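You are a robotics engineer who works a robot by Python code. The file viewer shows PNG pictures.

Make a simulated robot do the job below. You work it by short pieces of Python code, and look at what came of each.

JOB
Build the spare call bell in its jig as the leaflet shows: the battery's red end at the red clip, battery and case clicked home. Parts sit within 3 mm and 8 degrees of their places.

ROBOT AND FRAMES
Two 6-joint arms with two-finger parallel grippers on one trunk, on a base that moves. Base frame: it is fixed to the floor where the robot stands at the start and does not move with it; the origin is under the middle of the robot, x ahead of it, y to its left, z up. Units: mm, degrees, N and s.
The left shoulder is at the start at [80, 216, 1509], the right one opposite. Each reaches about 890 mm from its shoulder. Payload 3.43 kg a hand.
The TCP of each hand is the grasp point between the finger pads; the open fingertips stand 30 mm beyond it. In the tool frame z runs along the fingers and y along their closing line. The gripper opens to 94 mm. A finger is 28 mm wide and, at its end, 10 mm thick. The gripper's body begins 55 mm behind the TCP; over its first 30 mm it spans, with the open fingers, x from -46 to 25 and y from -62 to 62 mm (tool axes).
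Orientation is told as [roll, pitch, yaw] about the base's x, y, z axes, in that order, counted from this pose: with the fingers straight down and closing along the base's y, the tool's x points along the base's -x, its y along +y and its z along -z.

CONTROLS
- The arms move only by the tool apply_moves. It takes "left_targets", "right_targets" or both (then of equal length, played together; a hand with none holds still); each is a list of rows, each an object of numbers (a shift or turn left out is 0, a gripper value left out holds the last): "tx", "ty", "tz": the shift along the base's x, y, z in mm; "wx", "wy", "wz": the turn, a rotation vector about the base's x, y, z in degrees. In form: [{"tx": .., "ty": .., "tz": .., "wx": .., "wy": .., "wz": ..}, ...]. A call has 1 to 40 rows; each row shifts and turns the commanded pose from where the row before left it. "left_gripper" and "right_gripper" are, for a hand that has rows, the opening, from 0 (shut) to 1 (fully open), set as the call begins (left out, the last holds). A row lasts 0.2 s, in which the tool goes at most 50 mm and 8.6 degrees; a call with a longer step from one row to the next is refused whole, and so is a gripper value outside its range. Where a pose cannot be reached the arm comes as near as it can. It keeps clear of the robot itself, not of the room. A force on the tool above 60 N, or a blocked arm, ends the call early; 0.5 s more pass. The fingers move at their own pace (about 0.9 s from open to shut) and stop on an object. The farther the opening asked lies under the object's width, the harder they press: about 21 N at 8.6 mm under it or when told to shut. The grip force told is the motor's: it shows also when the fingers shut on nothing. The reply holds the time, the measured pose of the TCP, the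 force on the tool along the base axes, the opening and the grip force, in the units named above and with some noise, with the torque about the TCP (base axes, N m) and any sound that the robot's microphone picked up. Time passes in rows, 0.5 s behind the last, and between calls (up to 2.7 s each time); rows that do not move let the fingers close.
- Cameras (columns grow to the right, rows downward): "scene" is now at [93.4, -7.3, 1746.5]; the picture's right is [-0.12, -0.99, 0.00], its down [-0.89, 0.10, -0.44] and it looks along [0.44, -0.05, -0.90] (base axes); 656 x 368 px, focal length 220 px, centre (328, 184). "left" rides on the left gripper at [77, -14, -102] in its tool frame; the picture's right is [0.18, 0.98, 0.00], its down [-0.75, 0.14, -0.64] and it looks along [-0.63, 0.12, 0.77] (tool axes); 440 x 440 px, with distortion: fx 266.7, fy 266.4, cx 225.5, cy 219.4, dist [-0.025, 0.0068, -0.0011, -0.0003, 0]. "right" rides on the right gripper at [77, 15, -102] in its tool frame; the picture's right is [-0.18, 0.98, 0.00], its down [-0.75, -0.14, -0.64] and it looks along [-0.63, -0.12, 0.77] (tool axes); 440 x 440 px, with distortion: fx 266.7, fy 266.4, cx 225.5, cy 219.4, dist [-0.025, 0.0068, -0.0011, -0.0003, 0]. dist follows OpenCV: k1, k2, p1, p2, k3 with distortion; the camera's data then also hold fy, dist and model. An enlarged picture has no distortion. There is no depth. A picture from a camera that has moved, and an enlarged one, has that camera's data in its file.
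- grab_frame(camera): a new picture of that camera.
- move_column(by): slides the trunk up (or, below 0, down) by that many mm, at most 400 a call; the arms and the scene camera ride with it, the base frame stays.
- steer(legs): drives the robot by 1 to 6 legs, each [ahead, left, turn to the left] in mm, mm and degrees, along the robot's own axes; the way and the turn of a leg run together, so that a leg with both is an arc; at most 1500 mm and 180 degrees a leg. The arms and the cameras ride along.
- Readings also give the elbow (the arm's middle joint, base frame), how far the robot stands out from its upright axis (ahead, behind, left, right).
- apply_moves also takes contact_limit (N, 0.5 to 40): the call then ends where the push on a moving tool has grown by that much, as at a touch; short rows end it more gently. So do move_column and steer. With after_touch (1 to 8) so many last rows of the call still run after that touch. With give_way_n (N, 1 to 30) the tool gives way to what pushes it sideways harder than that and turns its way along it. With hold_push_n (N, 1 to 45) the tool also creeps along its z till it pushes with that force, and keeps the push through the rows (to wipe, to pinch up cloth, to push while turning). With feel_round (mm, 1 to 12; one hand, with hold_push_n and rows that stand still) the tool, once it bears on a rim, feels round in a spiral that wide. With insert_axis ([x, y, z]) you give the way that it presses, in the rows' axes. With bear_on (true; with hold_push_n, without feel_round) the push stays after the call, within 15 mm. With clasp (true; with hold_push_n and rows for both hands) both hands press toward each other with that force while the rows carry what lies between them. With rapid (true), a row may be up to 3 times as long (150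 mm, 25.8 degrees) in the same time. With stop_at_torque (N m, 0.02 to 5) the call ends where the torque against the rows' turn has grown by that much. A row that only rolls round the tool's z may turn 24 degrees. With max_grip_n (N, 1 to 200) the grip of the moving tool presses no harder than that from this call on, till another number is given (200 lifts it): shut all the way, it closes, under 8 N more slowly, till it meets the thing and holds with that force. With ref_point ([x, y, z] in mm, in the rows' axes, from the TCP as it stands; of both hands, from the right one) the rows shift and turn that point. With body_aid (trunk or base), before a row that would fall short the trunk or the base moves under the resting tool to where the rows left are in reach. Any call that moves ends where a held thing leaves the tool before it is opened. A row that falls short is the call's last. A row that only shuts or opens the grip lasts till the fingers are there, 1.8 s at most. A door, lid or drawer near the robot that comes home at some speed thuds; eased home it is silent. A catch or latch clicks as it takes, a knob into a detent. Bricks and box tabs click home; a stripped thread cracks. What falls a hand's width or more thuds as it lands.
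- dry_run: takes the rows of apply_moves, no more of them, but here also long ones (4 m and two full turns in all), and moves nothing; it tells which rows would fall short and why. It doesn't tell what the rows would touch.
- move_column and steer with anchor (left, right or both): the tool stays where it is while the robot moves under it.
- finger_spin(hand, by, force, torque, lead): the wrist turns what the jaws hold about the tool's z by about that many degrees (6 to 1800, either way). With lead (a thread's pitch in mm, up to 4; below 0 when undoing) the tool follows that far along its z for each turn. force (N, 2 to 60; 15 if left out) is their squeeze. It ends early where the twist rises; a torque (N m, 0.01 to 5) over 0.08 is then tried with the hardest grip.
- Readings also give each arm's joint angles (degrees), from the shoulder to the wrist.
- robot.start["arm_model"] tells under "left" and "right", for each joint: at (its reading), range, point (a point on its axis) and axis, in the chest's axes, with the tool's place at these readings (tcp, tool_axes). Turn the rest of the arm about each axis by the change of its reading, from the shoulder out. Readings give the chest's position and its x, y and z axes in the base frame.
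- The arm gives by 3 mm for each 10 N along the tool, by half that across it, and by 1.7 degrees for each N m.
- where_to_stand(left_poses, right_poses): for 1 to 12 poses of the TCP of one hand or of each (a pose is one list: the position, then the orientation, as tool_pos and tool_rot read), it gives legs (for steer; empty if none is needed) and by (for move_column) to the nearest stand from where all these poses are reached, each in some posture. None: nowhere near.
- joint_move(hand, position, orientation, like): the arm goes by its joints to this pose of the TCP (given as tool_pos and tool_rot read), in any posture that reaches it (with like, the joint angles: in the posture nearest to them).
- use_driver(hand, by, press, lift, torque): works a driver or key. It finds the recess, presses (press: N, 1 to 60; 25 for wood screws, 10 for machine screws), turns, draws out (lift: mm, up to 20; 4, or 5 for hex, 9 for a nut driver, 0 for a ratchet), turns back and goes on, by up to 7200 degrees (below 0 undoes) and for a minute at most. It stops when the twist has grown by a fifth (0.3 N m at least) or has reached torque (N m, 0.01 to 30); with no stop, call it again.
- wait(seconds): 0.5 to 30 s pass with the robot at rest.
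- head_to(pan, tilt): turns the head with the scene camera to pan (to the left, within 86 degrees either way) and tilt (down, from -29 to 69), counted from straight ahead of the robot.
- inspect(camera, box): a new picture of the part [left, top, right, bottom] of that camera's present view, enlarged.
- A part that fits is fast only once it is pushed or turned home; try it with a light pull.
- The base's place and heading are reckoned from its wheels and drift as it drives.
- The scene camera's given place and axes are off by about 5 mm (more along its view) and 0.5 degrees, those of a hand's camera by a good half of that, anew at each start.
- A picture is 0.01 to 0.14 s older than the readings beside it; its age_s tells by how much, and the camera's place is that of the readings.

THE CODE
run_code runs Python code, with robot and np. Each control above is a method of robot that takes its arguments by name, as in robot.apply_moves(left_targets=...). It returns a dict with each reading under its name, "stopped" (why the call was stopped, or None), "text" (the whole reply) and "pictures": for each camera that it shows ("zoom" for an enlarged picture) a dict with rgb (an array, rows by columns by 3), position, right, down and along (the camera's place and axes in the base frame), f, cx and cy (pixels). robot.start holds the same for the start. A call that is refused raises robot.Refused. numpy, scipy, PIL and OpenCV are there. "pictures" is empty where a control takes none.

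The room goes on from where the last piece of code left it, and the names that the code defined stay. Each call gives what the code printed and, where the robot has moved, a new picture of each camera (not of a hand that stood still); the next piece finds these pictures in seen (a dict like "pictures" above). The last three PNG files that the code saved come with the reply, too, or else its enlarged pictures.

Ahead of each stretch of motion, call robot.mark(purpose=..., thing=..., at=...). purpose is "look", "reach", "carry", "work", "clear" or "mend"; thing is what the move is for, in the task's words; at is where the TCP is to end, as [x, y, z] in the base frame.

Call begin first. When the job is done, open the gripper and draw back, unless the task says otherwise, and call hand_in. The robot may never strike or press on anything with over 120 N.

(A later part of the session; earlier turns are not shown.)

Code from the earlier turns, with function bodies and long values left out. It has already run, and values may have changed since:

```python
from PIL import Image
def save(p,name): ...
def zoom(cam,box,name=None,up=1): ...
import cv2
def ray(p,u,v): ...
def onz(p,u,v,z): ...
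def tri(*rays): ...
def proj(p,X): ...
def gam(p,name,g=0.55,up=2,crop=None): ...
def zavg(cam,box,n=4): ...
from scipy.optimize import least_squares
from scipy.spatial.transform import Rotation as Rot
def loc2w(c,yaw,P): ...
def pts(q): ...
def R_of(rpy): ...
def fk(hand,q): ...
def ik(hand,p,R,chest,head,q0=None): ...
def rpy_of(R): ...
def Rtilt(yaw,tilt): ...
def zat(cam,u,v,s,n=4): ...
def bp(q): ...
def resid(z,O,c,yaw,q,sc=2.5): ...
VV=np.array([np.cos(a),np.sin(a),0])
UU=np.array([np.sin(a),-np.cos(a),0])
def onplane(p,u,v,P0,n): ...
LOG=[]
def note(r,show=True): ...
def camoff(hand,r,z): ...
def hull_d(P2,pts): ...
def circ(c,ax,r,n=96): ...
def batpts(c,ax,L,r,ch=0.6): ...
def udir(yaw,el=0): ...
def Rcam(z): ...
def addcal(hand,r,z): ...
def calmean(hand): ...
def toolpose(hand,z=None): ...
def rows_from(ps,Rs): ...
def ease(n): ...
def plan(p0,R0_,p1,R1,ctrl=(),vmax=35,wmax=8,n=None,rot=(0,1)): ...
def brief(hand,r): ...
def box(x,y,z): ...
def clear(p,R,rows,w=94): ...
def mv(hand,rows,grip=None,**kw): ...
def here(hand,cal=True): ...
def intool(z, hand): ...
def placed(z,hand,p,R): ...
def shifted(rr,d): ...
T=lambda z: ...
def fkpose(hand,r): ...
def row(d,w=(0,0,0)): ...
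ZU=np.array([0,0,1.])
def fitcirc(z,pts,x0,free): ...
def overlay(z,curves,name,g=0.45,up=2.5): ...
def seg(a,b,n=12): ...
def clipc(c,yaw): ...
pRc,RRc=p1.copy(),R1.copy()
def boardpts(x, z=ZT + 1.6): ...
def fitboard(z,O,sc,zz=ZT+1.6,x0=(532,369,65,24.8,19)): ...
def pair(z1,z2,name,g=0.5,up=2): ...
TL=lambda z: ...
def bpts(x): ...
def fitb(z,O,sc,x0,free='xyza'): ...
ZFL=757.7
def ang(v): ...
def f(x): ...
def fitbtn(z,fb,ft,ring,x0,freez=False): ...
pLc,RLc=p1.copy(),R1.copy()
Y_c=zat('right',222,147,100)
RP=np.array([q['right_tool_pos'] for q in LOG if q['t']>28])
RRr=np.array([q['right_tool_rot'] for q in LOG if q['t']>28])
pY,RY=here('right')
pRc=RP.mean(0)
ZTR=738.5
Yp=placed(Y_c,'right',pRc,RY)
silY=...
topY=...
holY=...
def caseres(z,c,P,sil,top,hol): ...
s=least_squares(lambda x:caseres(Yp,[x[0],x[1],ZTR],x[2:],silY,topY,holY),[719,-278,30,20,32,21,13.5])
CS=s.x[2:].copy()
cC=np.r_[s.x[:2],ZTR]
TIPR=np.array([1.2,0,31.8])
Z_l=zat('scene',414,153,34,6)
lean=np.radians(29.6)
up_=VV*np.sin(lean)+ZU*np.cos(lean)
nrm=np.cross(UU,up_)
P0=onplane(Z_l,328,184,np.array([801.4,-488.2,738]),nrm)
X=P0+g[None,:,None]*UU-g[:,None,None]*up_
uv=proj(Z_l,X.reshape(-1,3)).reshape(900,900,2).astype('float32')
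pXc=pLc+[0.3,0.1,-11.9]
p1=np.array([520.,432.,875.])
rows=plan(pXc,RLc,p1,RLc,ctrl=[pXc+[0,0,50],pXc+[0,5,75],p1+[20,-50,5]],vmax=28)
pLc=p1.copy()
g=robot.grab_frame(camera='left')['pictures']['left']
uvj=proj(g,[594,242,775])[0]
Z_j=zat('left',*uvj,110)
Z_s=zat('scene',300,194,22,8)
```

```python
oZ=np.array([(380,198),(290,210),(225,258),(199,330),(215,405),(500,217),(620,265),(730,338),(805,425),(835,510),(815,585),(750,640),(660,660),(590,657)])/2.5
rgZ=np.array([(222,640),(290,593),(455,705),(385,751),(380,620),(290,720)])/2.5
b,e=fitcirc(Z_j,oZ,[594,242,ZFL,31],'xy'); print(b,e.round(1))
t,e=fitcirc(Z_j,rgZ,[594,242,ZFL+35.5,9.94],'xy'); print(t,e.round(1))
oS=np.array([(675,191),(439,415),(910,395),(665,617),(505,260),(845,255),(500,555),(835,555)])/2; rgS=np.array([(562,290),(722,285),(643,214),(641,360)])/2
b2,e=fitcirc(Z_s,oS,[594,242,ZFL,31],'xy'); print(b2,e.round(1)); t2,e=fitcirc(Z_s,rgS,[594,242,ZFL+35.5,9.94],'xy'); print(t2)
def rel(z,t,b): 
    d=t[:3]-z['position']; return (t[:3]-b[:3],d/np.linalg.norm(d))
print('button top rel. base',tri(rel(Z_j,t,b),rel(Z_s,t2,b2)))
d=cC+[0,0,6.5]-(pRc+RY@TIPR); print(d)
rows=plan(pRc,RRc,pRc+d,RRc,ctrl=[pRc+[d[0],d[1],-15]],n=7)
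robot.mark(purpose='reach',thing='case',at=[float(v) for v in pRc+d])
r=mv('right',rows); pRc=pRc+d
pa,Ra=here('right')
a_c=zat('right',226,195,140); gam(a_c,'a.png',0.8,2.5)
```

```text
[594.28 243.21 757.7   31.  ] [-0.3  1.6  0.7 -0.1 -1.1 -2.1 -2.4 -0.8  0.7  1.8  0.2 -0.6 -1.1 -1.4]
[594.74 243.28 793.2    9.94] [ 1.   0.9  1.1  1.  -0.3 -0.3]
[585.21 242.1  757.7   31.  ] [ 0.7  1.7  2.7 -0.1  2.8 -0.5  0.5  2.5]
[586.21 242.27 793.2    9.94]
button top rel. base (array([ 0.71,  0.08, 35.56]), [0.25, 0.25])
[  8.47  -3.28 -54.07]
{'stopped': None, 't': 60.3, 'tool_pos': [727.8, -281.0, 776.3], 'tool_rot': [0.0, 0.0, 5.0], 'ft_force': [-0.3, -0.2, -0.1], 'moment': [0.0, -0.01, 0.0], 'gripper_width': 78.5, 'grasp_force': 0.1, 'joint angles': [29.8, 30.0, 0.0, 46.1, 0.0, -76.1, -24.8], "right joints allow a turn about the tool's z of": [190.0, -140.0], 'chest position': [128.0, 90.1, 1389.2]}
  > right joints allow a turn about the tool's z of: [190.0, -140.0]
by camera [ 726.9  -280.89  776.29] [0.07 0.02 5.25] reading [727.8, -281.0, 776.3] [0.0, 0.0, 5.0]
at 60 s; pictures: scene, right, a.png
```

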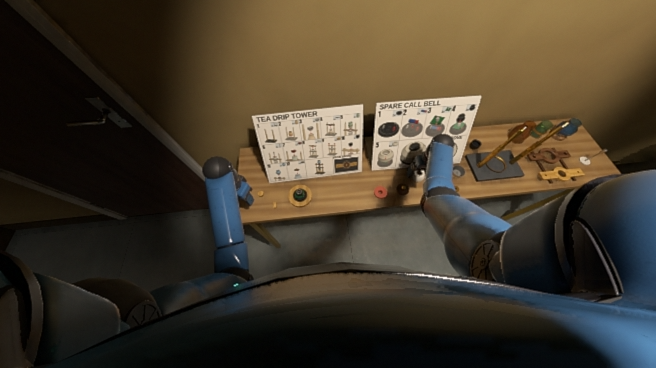

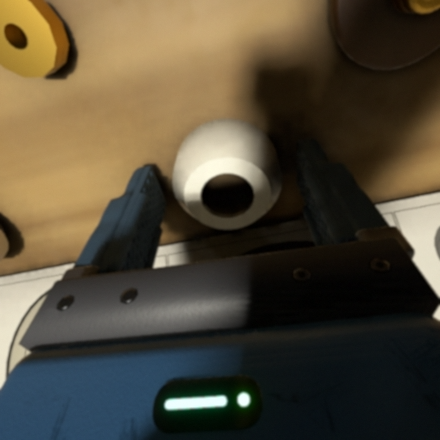

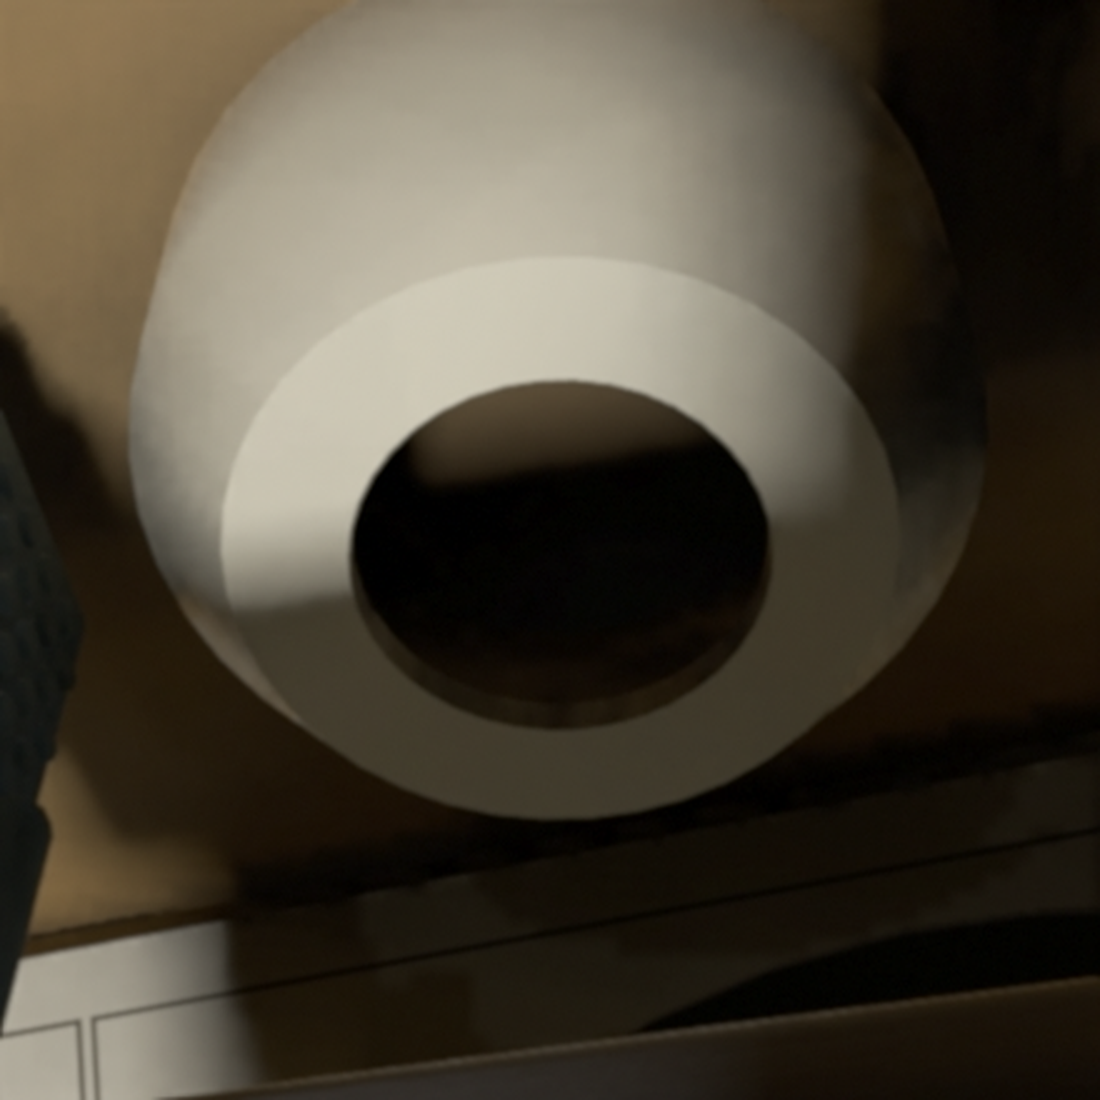

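```python
r=mv('right',[row([0,0,0])],grip=0)
pb,Rb_=here('right')
b_c=zat('right',227,176,140); gam(b_c,'a.png',0.6,2.5)
```

```text
{'stopped': None, 't': 61.6, 'tool_pos': [727.8, -281.1, 776.6], 'tool_rot': [0.0, -0.1, 5.0], 'ft_force': [1.1, 0.2, 1.7], 'mean force': [0.26, 0.07, 0.63], 'moment': [0.01, -0.01, -0.01], 'gripper_width': 58.3, 'grasp_force': 21.1, 'joint angles': [29.8, 30.0, 0.0, 46.2, 0.0, -76.2, -24.8], "right joints allow a turn about the tool's z of": [190.0, -140.0], 'chest position': [127.9, 90.1, 1389.2]}
  > right joints allow a turn about the tool's z of: [190.0, -140.0]
by camera [ 726.94 -280.9   776.72] [ 0.07 -0.    5.24] reading [727.8, -281.1, 776.6] [0.0, -0.1, 5.0]
at 62 s; pictures: scene, right, a.png
```

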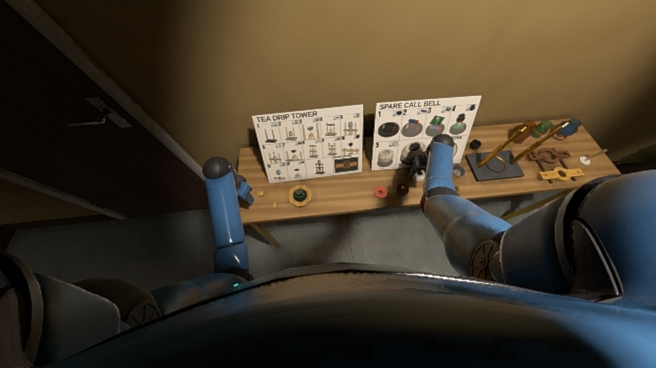

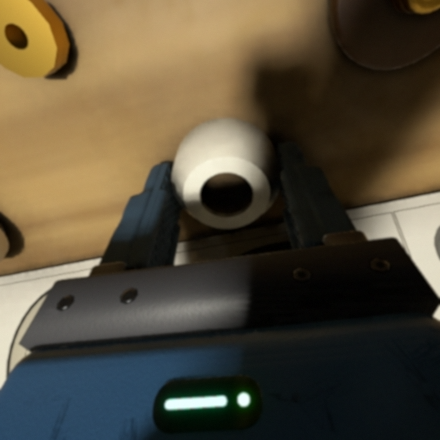

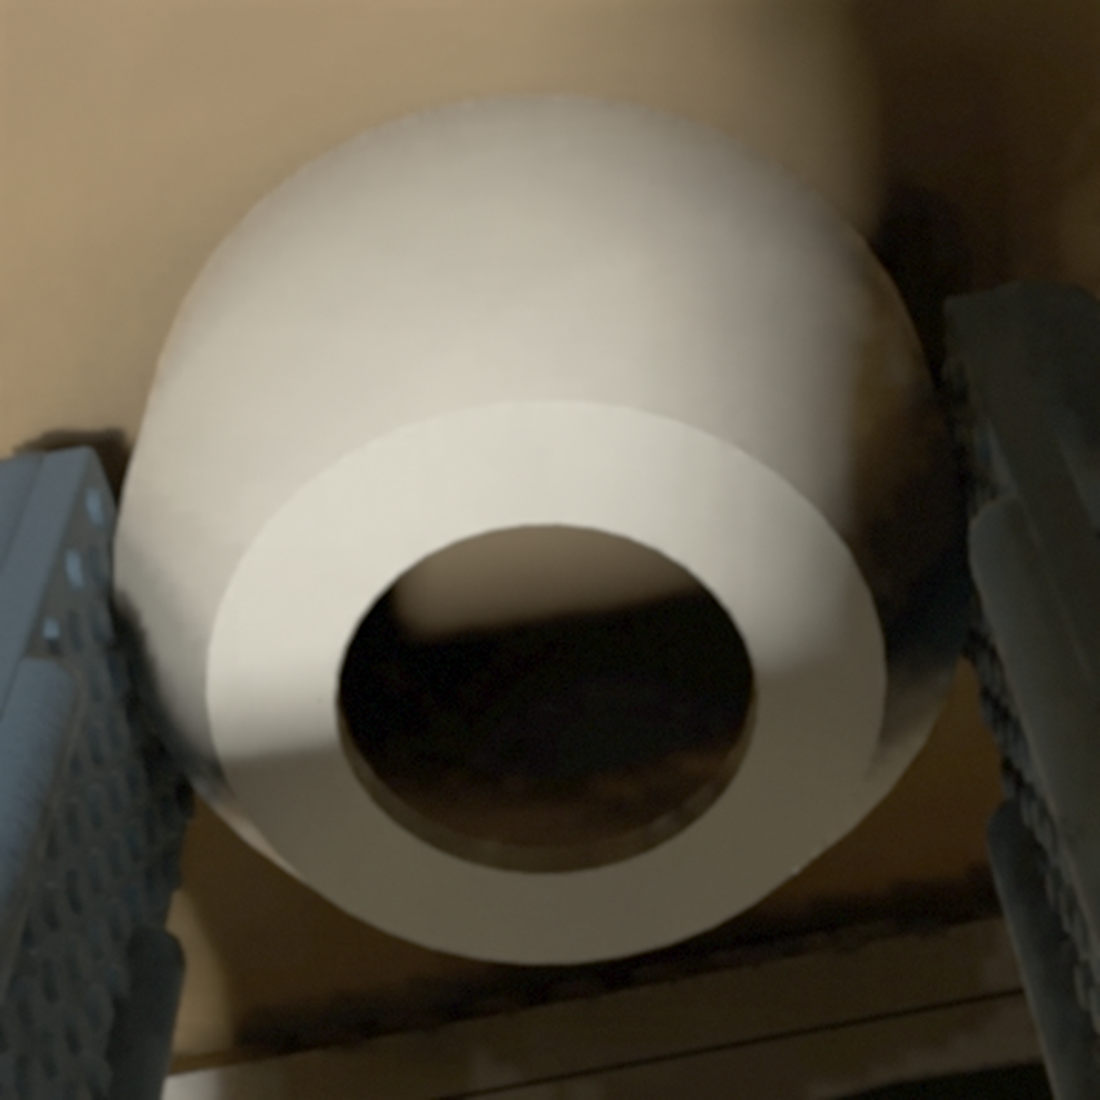

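```python
bp_=placed(b_c,'right',pRc,Rb_)
silb=np.array([(540,93),(430,107),(320,155),(230,229),(168,335),(138,445),(114,570),(280,860),(670,111),(780,166),(865,240),(925,350),(935,720),(860,820)])/2.5
topb=np.array([(545,400),(420,419),(305,482),(228,580),(206,690),(232,795),(545,966),(400,940),(690,940),(680,421),(790,484),(862,580),(886,690)])/2.5
holb=np.array([(545,523),(440,548),(365,610),(336,700),(370,788),(450,851),(547,873),(650,849),(725,788),(757,700),(728,612),(655,549)])/2.5
s=least_squares(lambda x:caseres(bp_,[x[0],x[1],ZTR],CS,silb,topb,holb),[726,-280]); print(s.x,s.fun.round(1))
CASE_T=Rb_.T@(np.r_[s.x,ZTR]-pRc); print(CASE_T)
s2=least_squares(lambda x:caseres(bp_,x,CS,silb,topb,holb),[726,-280,ZTR]); print(s2.x)
ZFR=754.5
R1=Rot.from_euler('z',10,degrees=True).as_matrix()@RRc
p1=np.array([592.3,241.8,ZFR+45])-R1@CASE_T
rows=plan(pRc,RRc,p1,R1,ctrl=[pRc+[0,0,130],[650,-60,870],p1+[0,-20,40]],vmax=38,rot=(0.1,0.9)); print(len(rows),p1,clear(pRc,RRc,rows,60))
pp=pRc+RRc@CASE_T
for q in rows: pp=pp+[q['tx'],q['ty'],q['tz']]; print(pp.round(0),end=' ')
d=robot.dry_run(right_targets=rows); print(d['text'])
if 'every row' in d['text']:
    robot.mark(purpose='carry',thing='case',at=[float(v) for v in p1-[0,0,42]])
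    r=mv('right',rows); pRc,RRc=p1.copy(),R1.copy()
    pc,Rc_=here('right')
    c_c=zat('right',227,176,140); gam(c_c,'a.png',0.6,2.5)
    c_j=zat('right',222,125,150); gam(c_j,'b.png',0.5,2.5)
    c_l=zat('left',*uvj,110); gam(c_l,'c.png',0.5,2.5)
```

```text
[ 725.75 -280.63] [-0.9 -0.3 -0.2  0.9  1.1 -0.6 -0.9 -2.5 -0.8 -1.7 -0.3  0.5 -2.9 -2.4
 -0.9 -0.5 -0.8 -1.1 -1.6 -0.7  0.2  0.3  0.4 -0.3 -0.6 -1.6 -1.2  0.4
 -0.4 -1.  -1.8 -3.3 -2.5 -1.2 -1.6 -1.8 -0.9 -0.9 -0.1]
[ 2.06  0.19 38.3 ]
[ 726.17 -280.68  737.67]
19 [594.34 242.15 837.8 ] [ 19.4  841.02 756.02]
[ 726. -280.  748.] [ 724. -276.  766.] [ 719. -262.  789.] [ 710. -233.  809.] [ 700. -199.  821.] [ 689. -165.  827.] [ 679. -129.  832.] [669. -94. 834.] [660. -58. 835.] [650. -23. 835.] [641.  13. 834.] [633.  49. 833.] [624.  85. 831.] [616. 121. 828.] [608. 157. 825.] [601. 193. 819.] [596. 219. 813.] [593. 236. 806.] [592. 242. 800.] every row is in reach
{'stopped': None, 't': 65.8, 'tool_pos': [594.2, 242.5, 837.1], 'tool_rot': [0.2, 0.1, 14.8], 'ft_force': [0.0, 0.0, 0.3], 'moment': [0.0, 0.02, 0.01], 'gripper_width': 58.3, 'grasp_force': 21.2, 'joint angles': [-34.9, 23.1, 0.0, 68.7, 0.0, -91.7, 30.2], "right joints allow a turn about the tool's z of": [140.0, -200.0], 'chest position': [128.0, 90.3, 1389.2]}
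  > right joints allow a turn about the tool's z of: [140.0, -200.0]
by camera [593.8  243.03 839.44] [ 0.15 -0.03 15.  ] reading [594.2, 242.5, 837.1] [0.2, 0.1, 14.8]
at 66 s; pictures: scene, right, a.png, b.png, c.png
```

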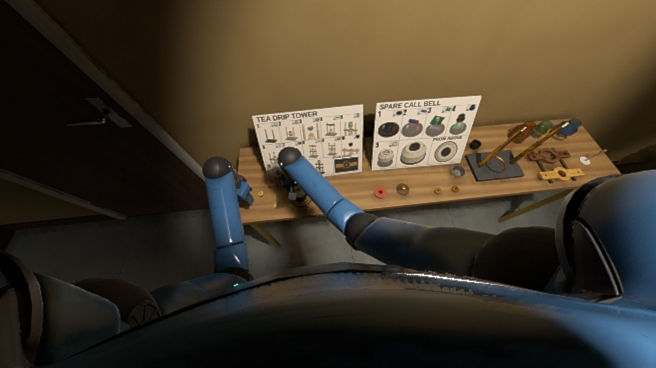

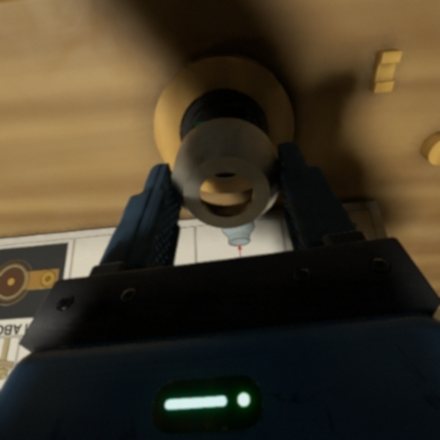

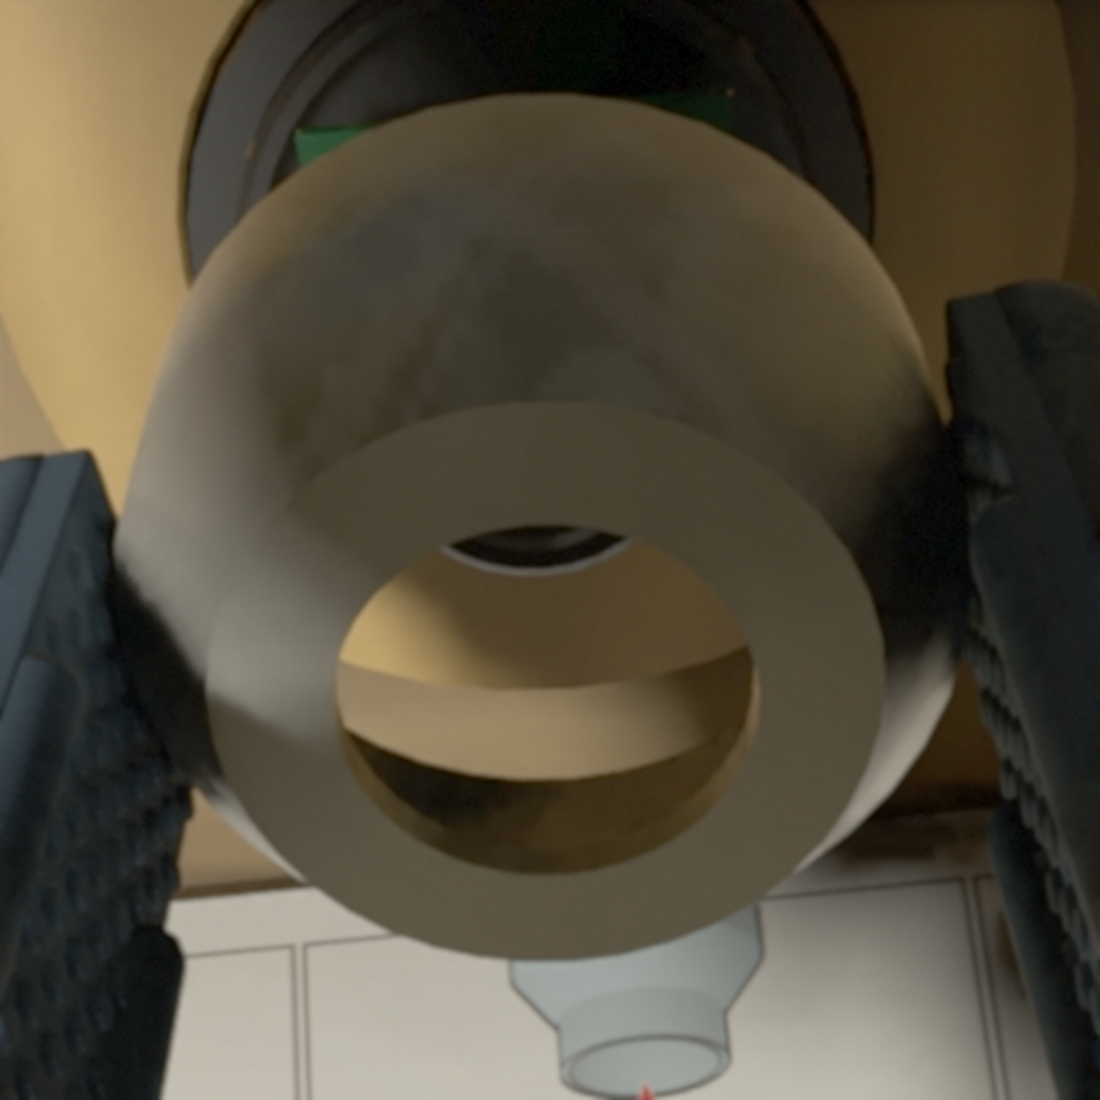

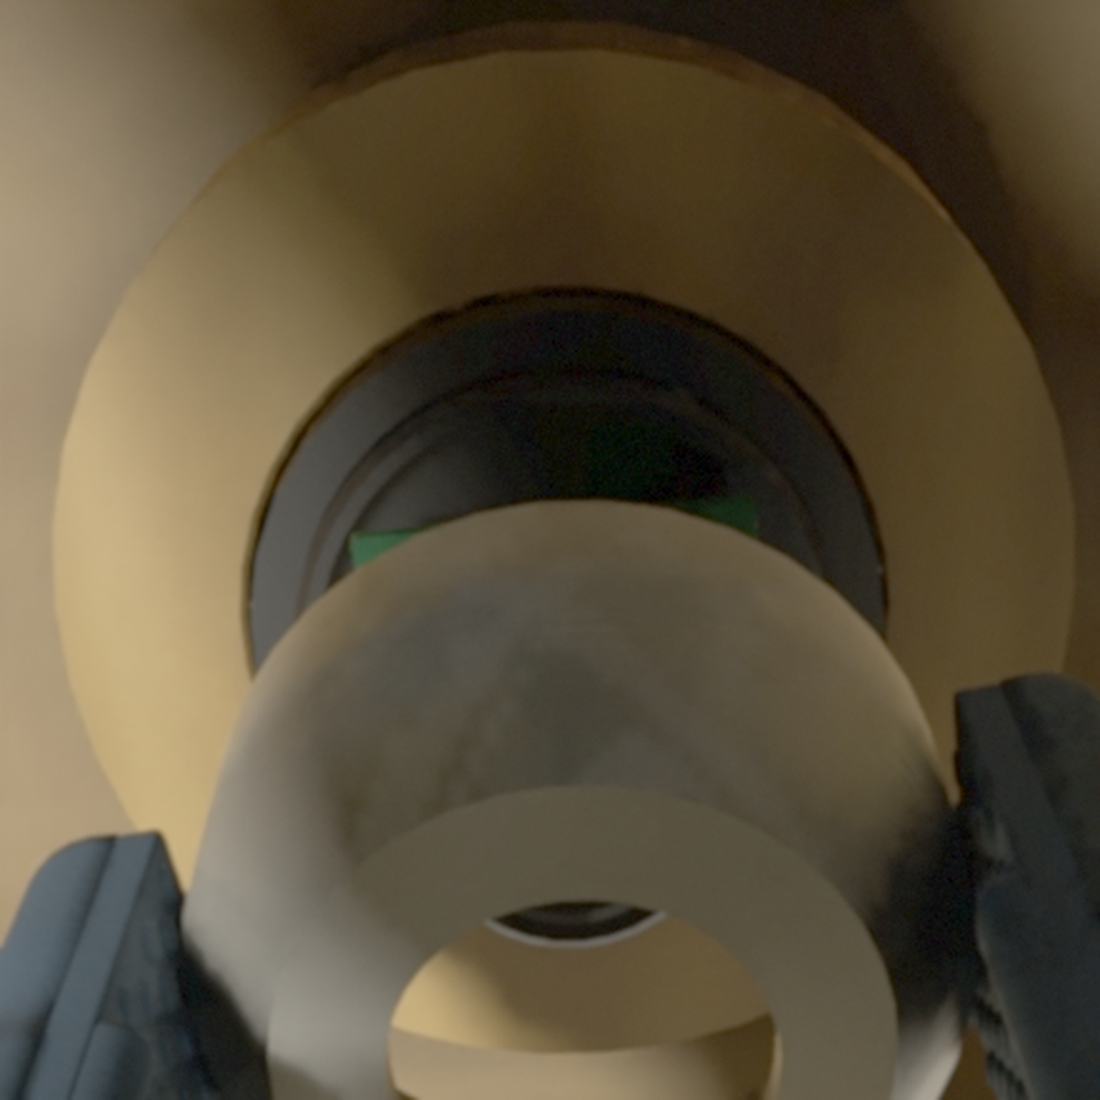

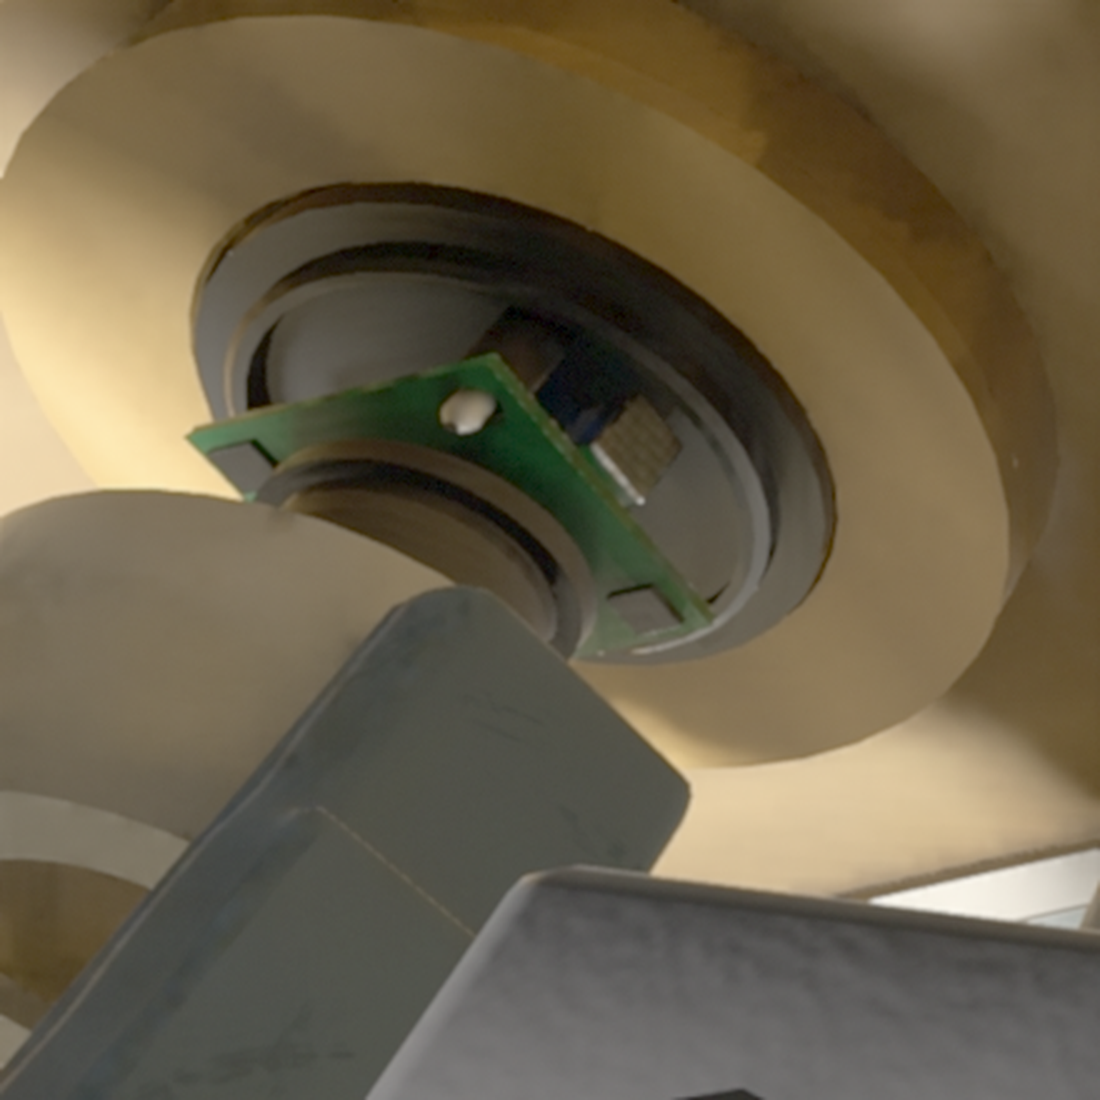

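```python
cj=placed(c_j,'right',pRc,Rc_)
oc=np.array([(250,610),(258,545),(290,465),(350,392),(440,333),(560,305),(680,322),(780,385),(850,470),(881,570),(885,620),(255,665)])/2.5
bR,e=fitcirc(cj,oc,[592,242,ZFR,31],'xy'); print('base',bR,e.round(1),fitcirc(cj,oc,[592,242,ZFR,31],'xyz')[0])
print('board',fitb(cj,dict(c2=(752,497),c3=(348,537)),2.5,[592,242,ZFR+14,-35.6],'xy'))
print('button',fitcirc(cj,np.array([(488,921),(530,942),(575,947),(625,937),(665,913)])/2.5,[592,242,ZFR+35.3,12.2],'xy'))
cpos=pRc+Rc_@CASE_T; print('case',cpos)
oL=oZ+np.array([-4,3])/2.5
bL,e=fitcirc(c_l,oL,[594,242,ZFL,31],'xy'); print('L base',bL)
botL=np.array([(2,516),(50,497),(120,489),(200,494),(290,511),(370,540),(450,583)])/2.5; topL=np.array([(2,790),(70,799),(130,816),(188,840)])/2.5; holL=np.array([(2,860),(50,860),(100,871),(150,889)])/2.5
def fL(x,h):
    C=lambda hh,r:proj(c_l,circ([x[0],x[1],ZFL+h+hh],ZU,r,180))
    return np.r_[hull_d(C(0,CS[0]*1.007),botL),hull_d(C(CS[2]*1.007,CS[3]*1.007),topL),hull_d(C(CS[2]*1.007,CS[4]*1.007),holL)]
s=least_squares(lambda x:fL(x,45),[594,242]); print('L case',s.x,s.fun.round(1))
print('case rel base',tri(rel(c_l,np.r_[s.x,ZFL+45],bL),rel(cj,cpos,bR)))
overlay(cj,[(circ(bR[:3],ZU,31,150),'red'),(circ(bR[:3]+[0,0,3],ZU,26.5,150),'lime')],'a.png',0.35)
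```

```text
base [592.78 240.75 754.5   31.  ] [ 0.9  0.6  0.1 -0.9 -0.8 -0.1  1.1 -0.2  0.7  0.   0.5  0.9] [592.58 240.76 755.49  31.  ]
board (array([592.93, 240.71, 768.5 , -35.6 ]), array([-0.9,  0.7,  0.9, -0.8]))
button (array([593.7 , 241.09, 789.8 ,  12.2 ]), array([-0.55,  0.39,  0.29,  0.13, -0.41]))
case [592.29 241.9  799.5 ]
L base [594.51 243.01 757.7   31.  ]
L case [593.82 246.24] [-0.1 -0.4 -1.5 -2.1 -1.6 -1.9 -2.9  0.6  1.6  1.6  1.1  1.1  1.9  1.5
  1.2]
case rel base (array([ 0.67,  1.27, 43.18]), [0.14, 0.14])
at 66 s; pictures: a.png
```

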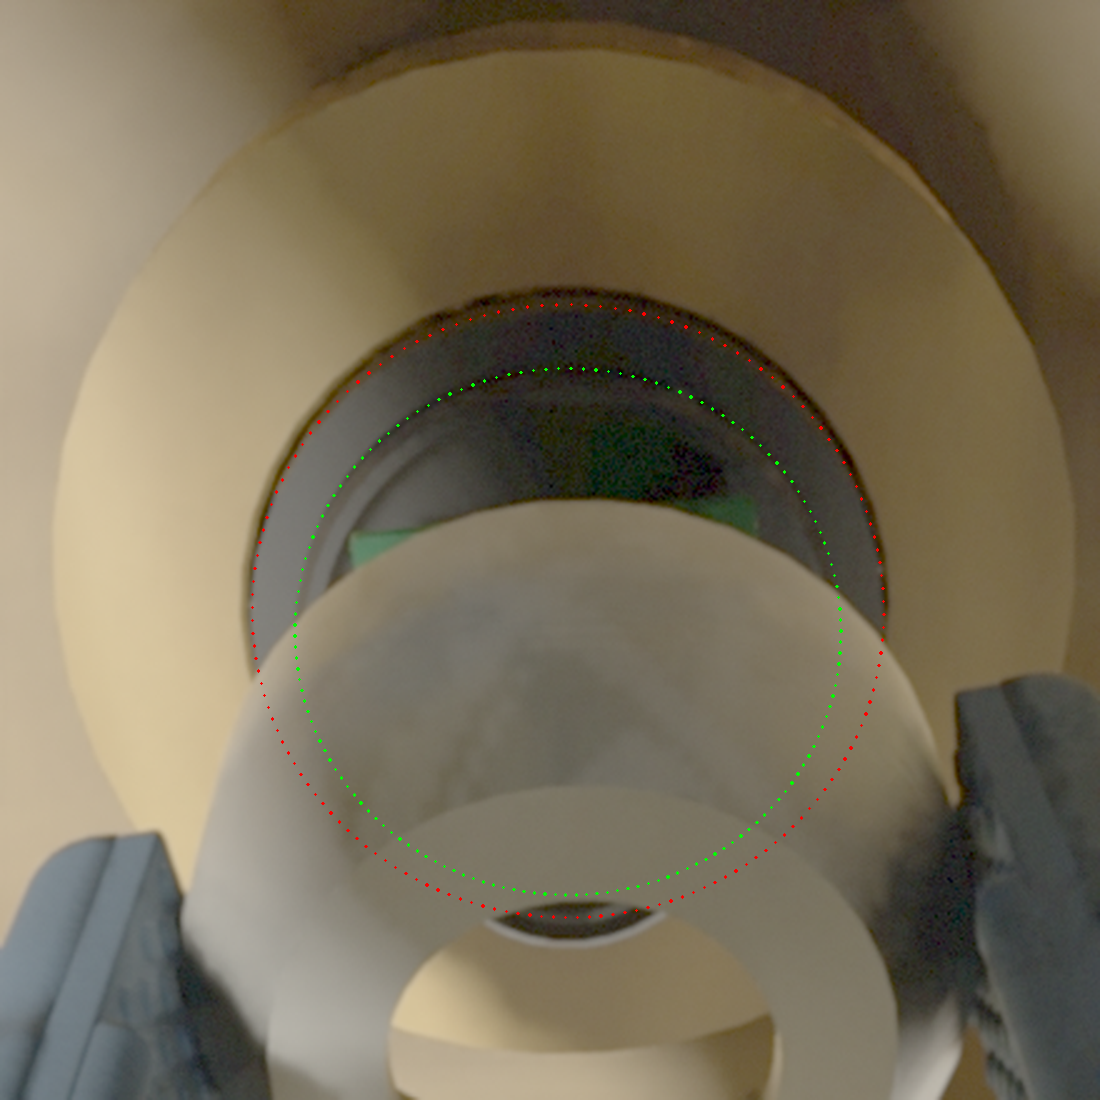

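```python
rows=[row([-0.2,-0.6,-4])]*2+[row([0,0,-5])]*3+[row([0,0,-4]),row([0,0,-3]),row([0,0,-2])]+[row([0,0,-1.0])]*12
r=mv('right',rows,contact_limit=3)
pd_,Rd=here('right'); dz=fkpose('right',r)[0]-fkpose('right',LOG[-2])[0]; print('fk',dz,'cam',pd_-pc)
d_c=zat('right',227,176,140); gam(d_c,'a.png',0.5,2.5)
d_l=zat('left',*uvj,110); gam(d_l,'b.png',0.5,2.5)
d_s=zat('scene',300,194,22,8); gam(d_s,'c.png',0.5,2)
```

```text
{'stopped': "stopped in row 20 (right hand): the force on the tool changed by as much as was asked; the commanded pose now lies on the row's line, as far along as the tool got", 't': 70.3, 'tool_pos': [593.3, 241.8, 796.1], 'tool_rot': [0.2, 0.1, 14.8], 'ft_force': [-1.1, 0.8, -1.7], 'moment': [0.02, 0.03, -0.01], 'gripper_width': 58.3, 'grasp_force': 20.7, 'joint angles': [-34.8, 24.1, 0.0, 59.5, 0.1, -83.5, 30.1], "right joints allow a turn about the tool's z of": [140.0, -200.0], 'chest position': [127.9, 90.3, 1389.1]}
  > right joints allow a turn about the tool's z of: [140.0, -200.0]
  > heard: snap
  > stopped in row 20 (right hand): the force on the tool changed by as much as was asked; the commanded pose now lies on the row's line, as far along as the tool got
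by camera [592.74 241.18 796.72] [ 0.26  0.03 15.  ] reading [593.3, 241.8, 796.1] [0.2, 0.1, 14.8]
fk [ -0.85  -1.48 -42.08] cam [ -1.06  -1.85 -42.71]
at 70 s; pictures: scene, right, a.png, b.png, c.png
```

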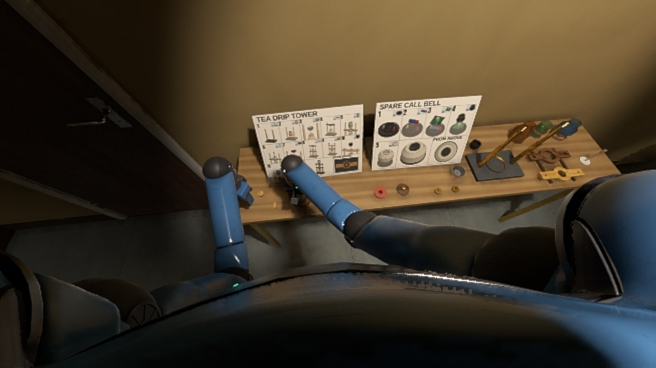

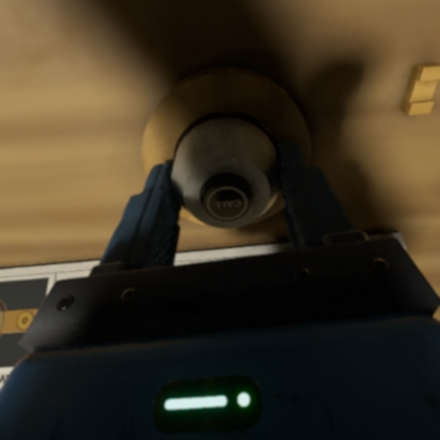

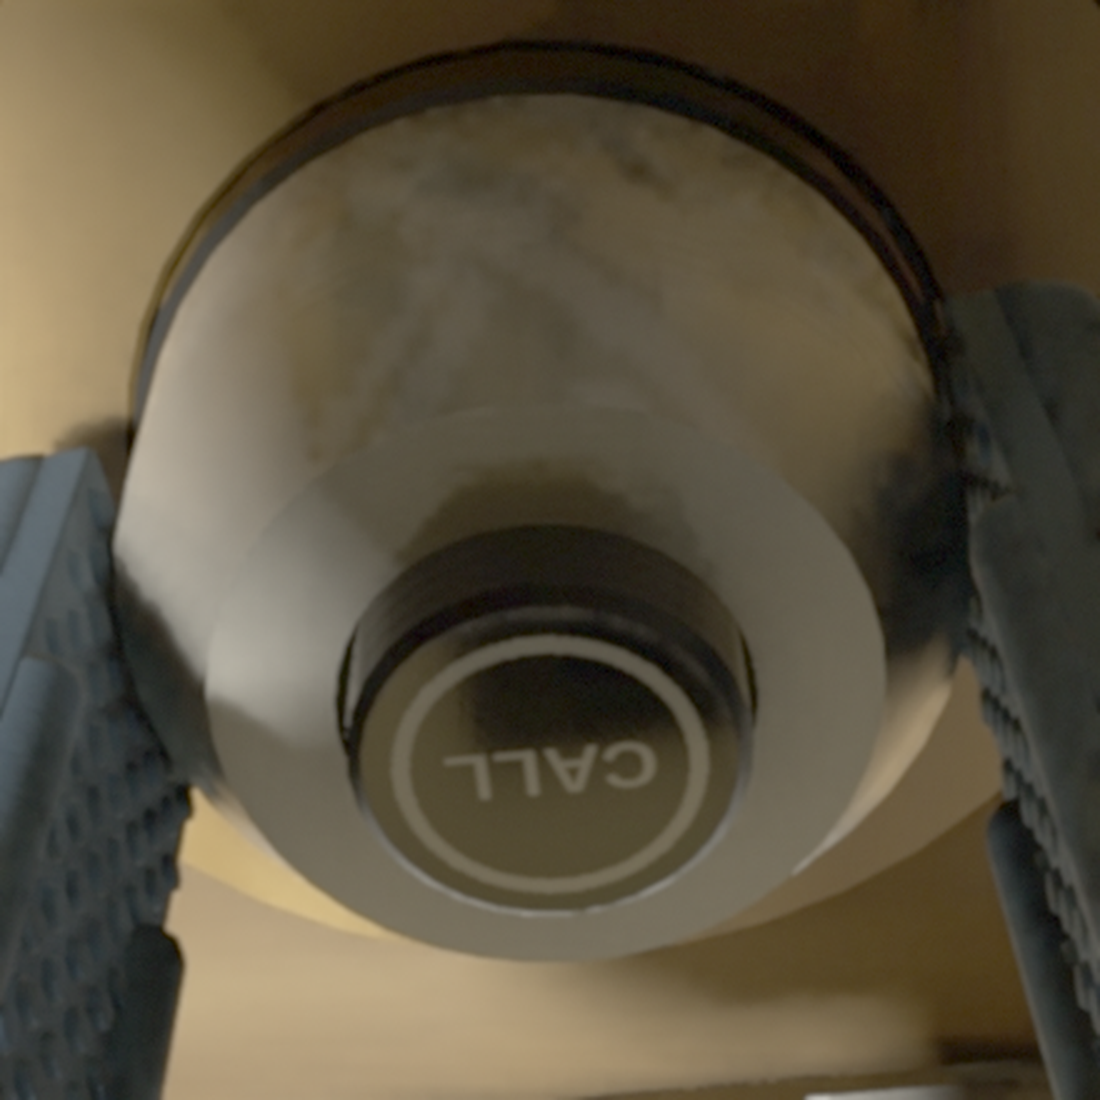

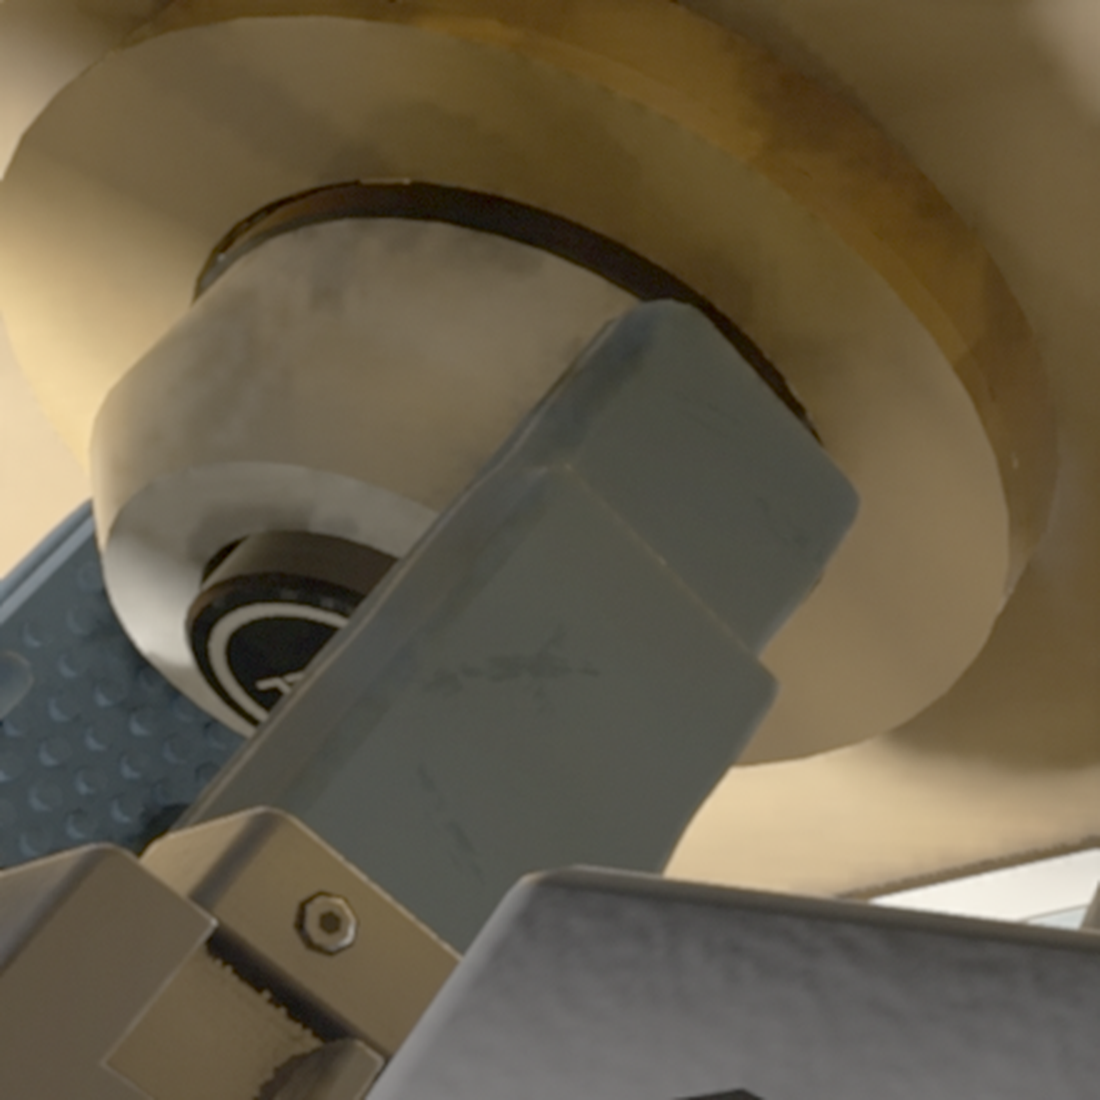

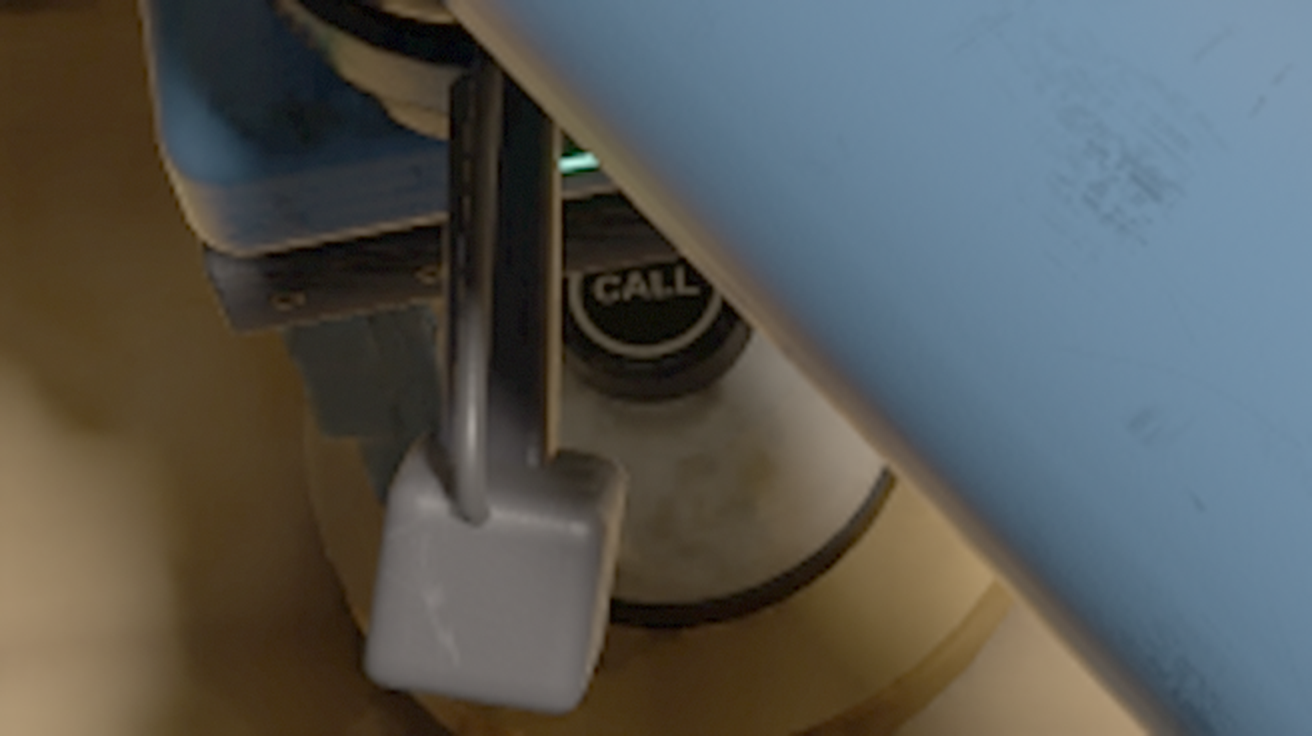

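```python
robot.mark(purpose='work',thing='case',at=[593.5,241.3,794.5])
rows=[row([0,0,-1.0])]*8
r=mv('right',rows,contact_limit=14)
pe,Re=here('right'); dz=fkpose('right',r)[0]-fkpose('right',LOG[-2])[0]; print('fk',dz,'cam',pe-pd_)
e_c=zat('right',227,176,140); gam(e_c,'a.png',0.5,2.5)
e_l=zat('left',*uvj,110); gam(e_l,'b.png',0.5,2.5)
```

```text
{'stopped': "stopped in row 8 (right hand): the force on the tool changed by as much as was asked; the commanded pose now lies on the row's line, as far along as the tool got", 't': 72.7, 'tool_pos': [594.6, 242.2, 795.2], 'tool_rot': [0.2, 0.0, 14.8], 'ft_force': [0.5, 0.1, 1.4], 'moment': [0.02, -0.02, 0.0], 'gripper_width': 58.3, 'grasp_force': 20.9, 'joint angles': [-34.9, 24.2, 0.0, 59.1, 0.0, -83.3, 30.2], "right joints allow a turn about the tool's z of": [140.0, -200.0], 'chest position': [127.6, 90.2, 1389.1]}
  > right joints allow a turn about the tool's z of: [140.0, -200.0]
  > stopped in row 8 (right hand): the force on the tool changed by as much as was asked; the commanded pose now lies on the row's line, as far along as the tool got
by camera [593.69 241.73 796.61] [ 0.17 -0.08 14.89] reading [594.6, 242.2, 795.2] [0.2, 0.0, 14.8]
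fk [-0.61  0.18 -1.17] cam [ 0.95  0.56 -0.12]
at 73 s; pictures: scene, a.png, b.png
```

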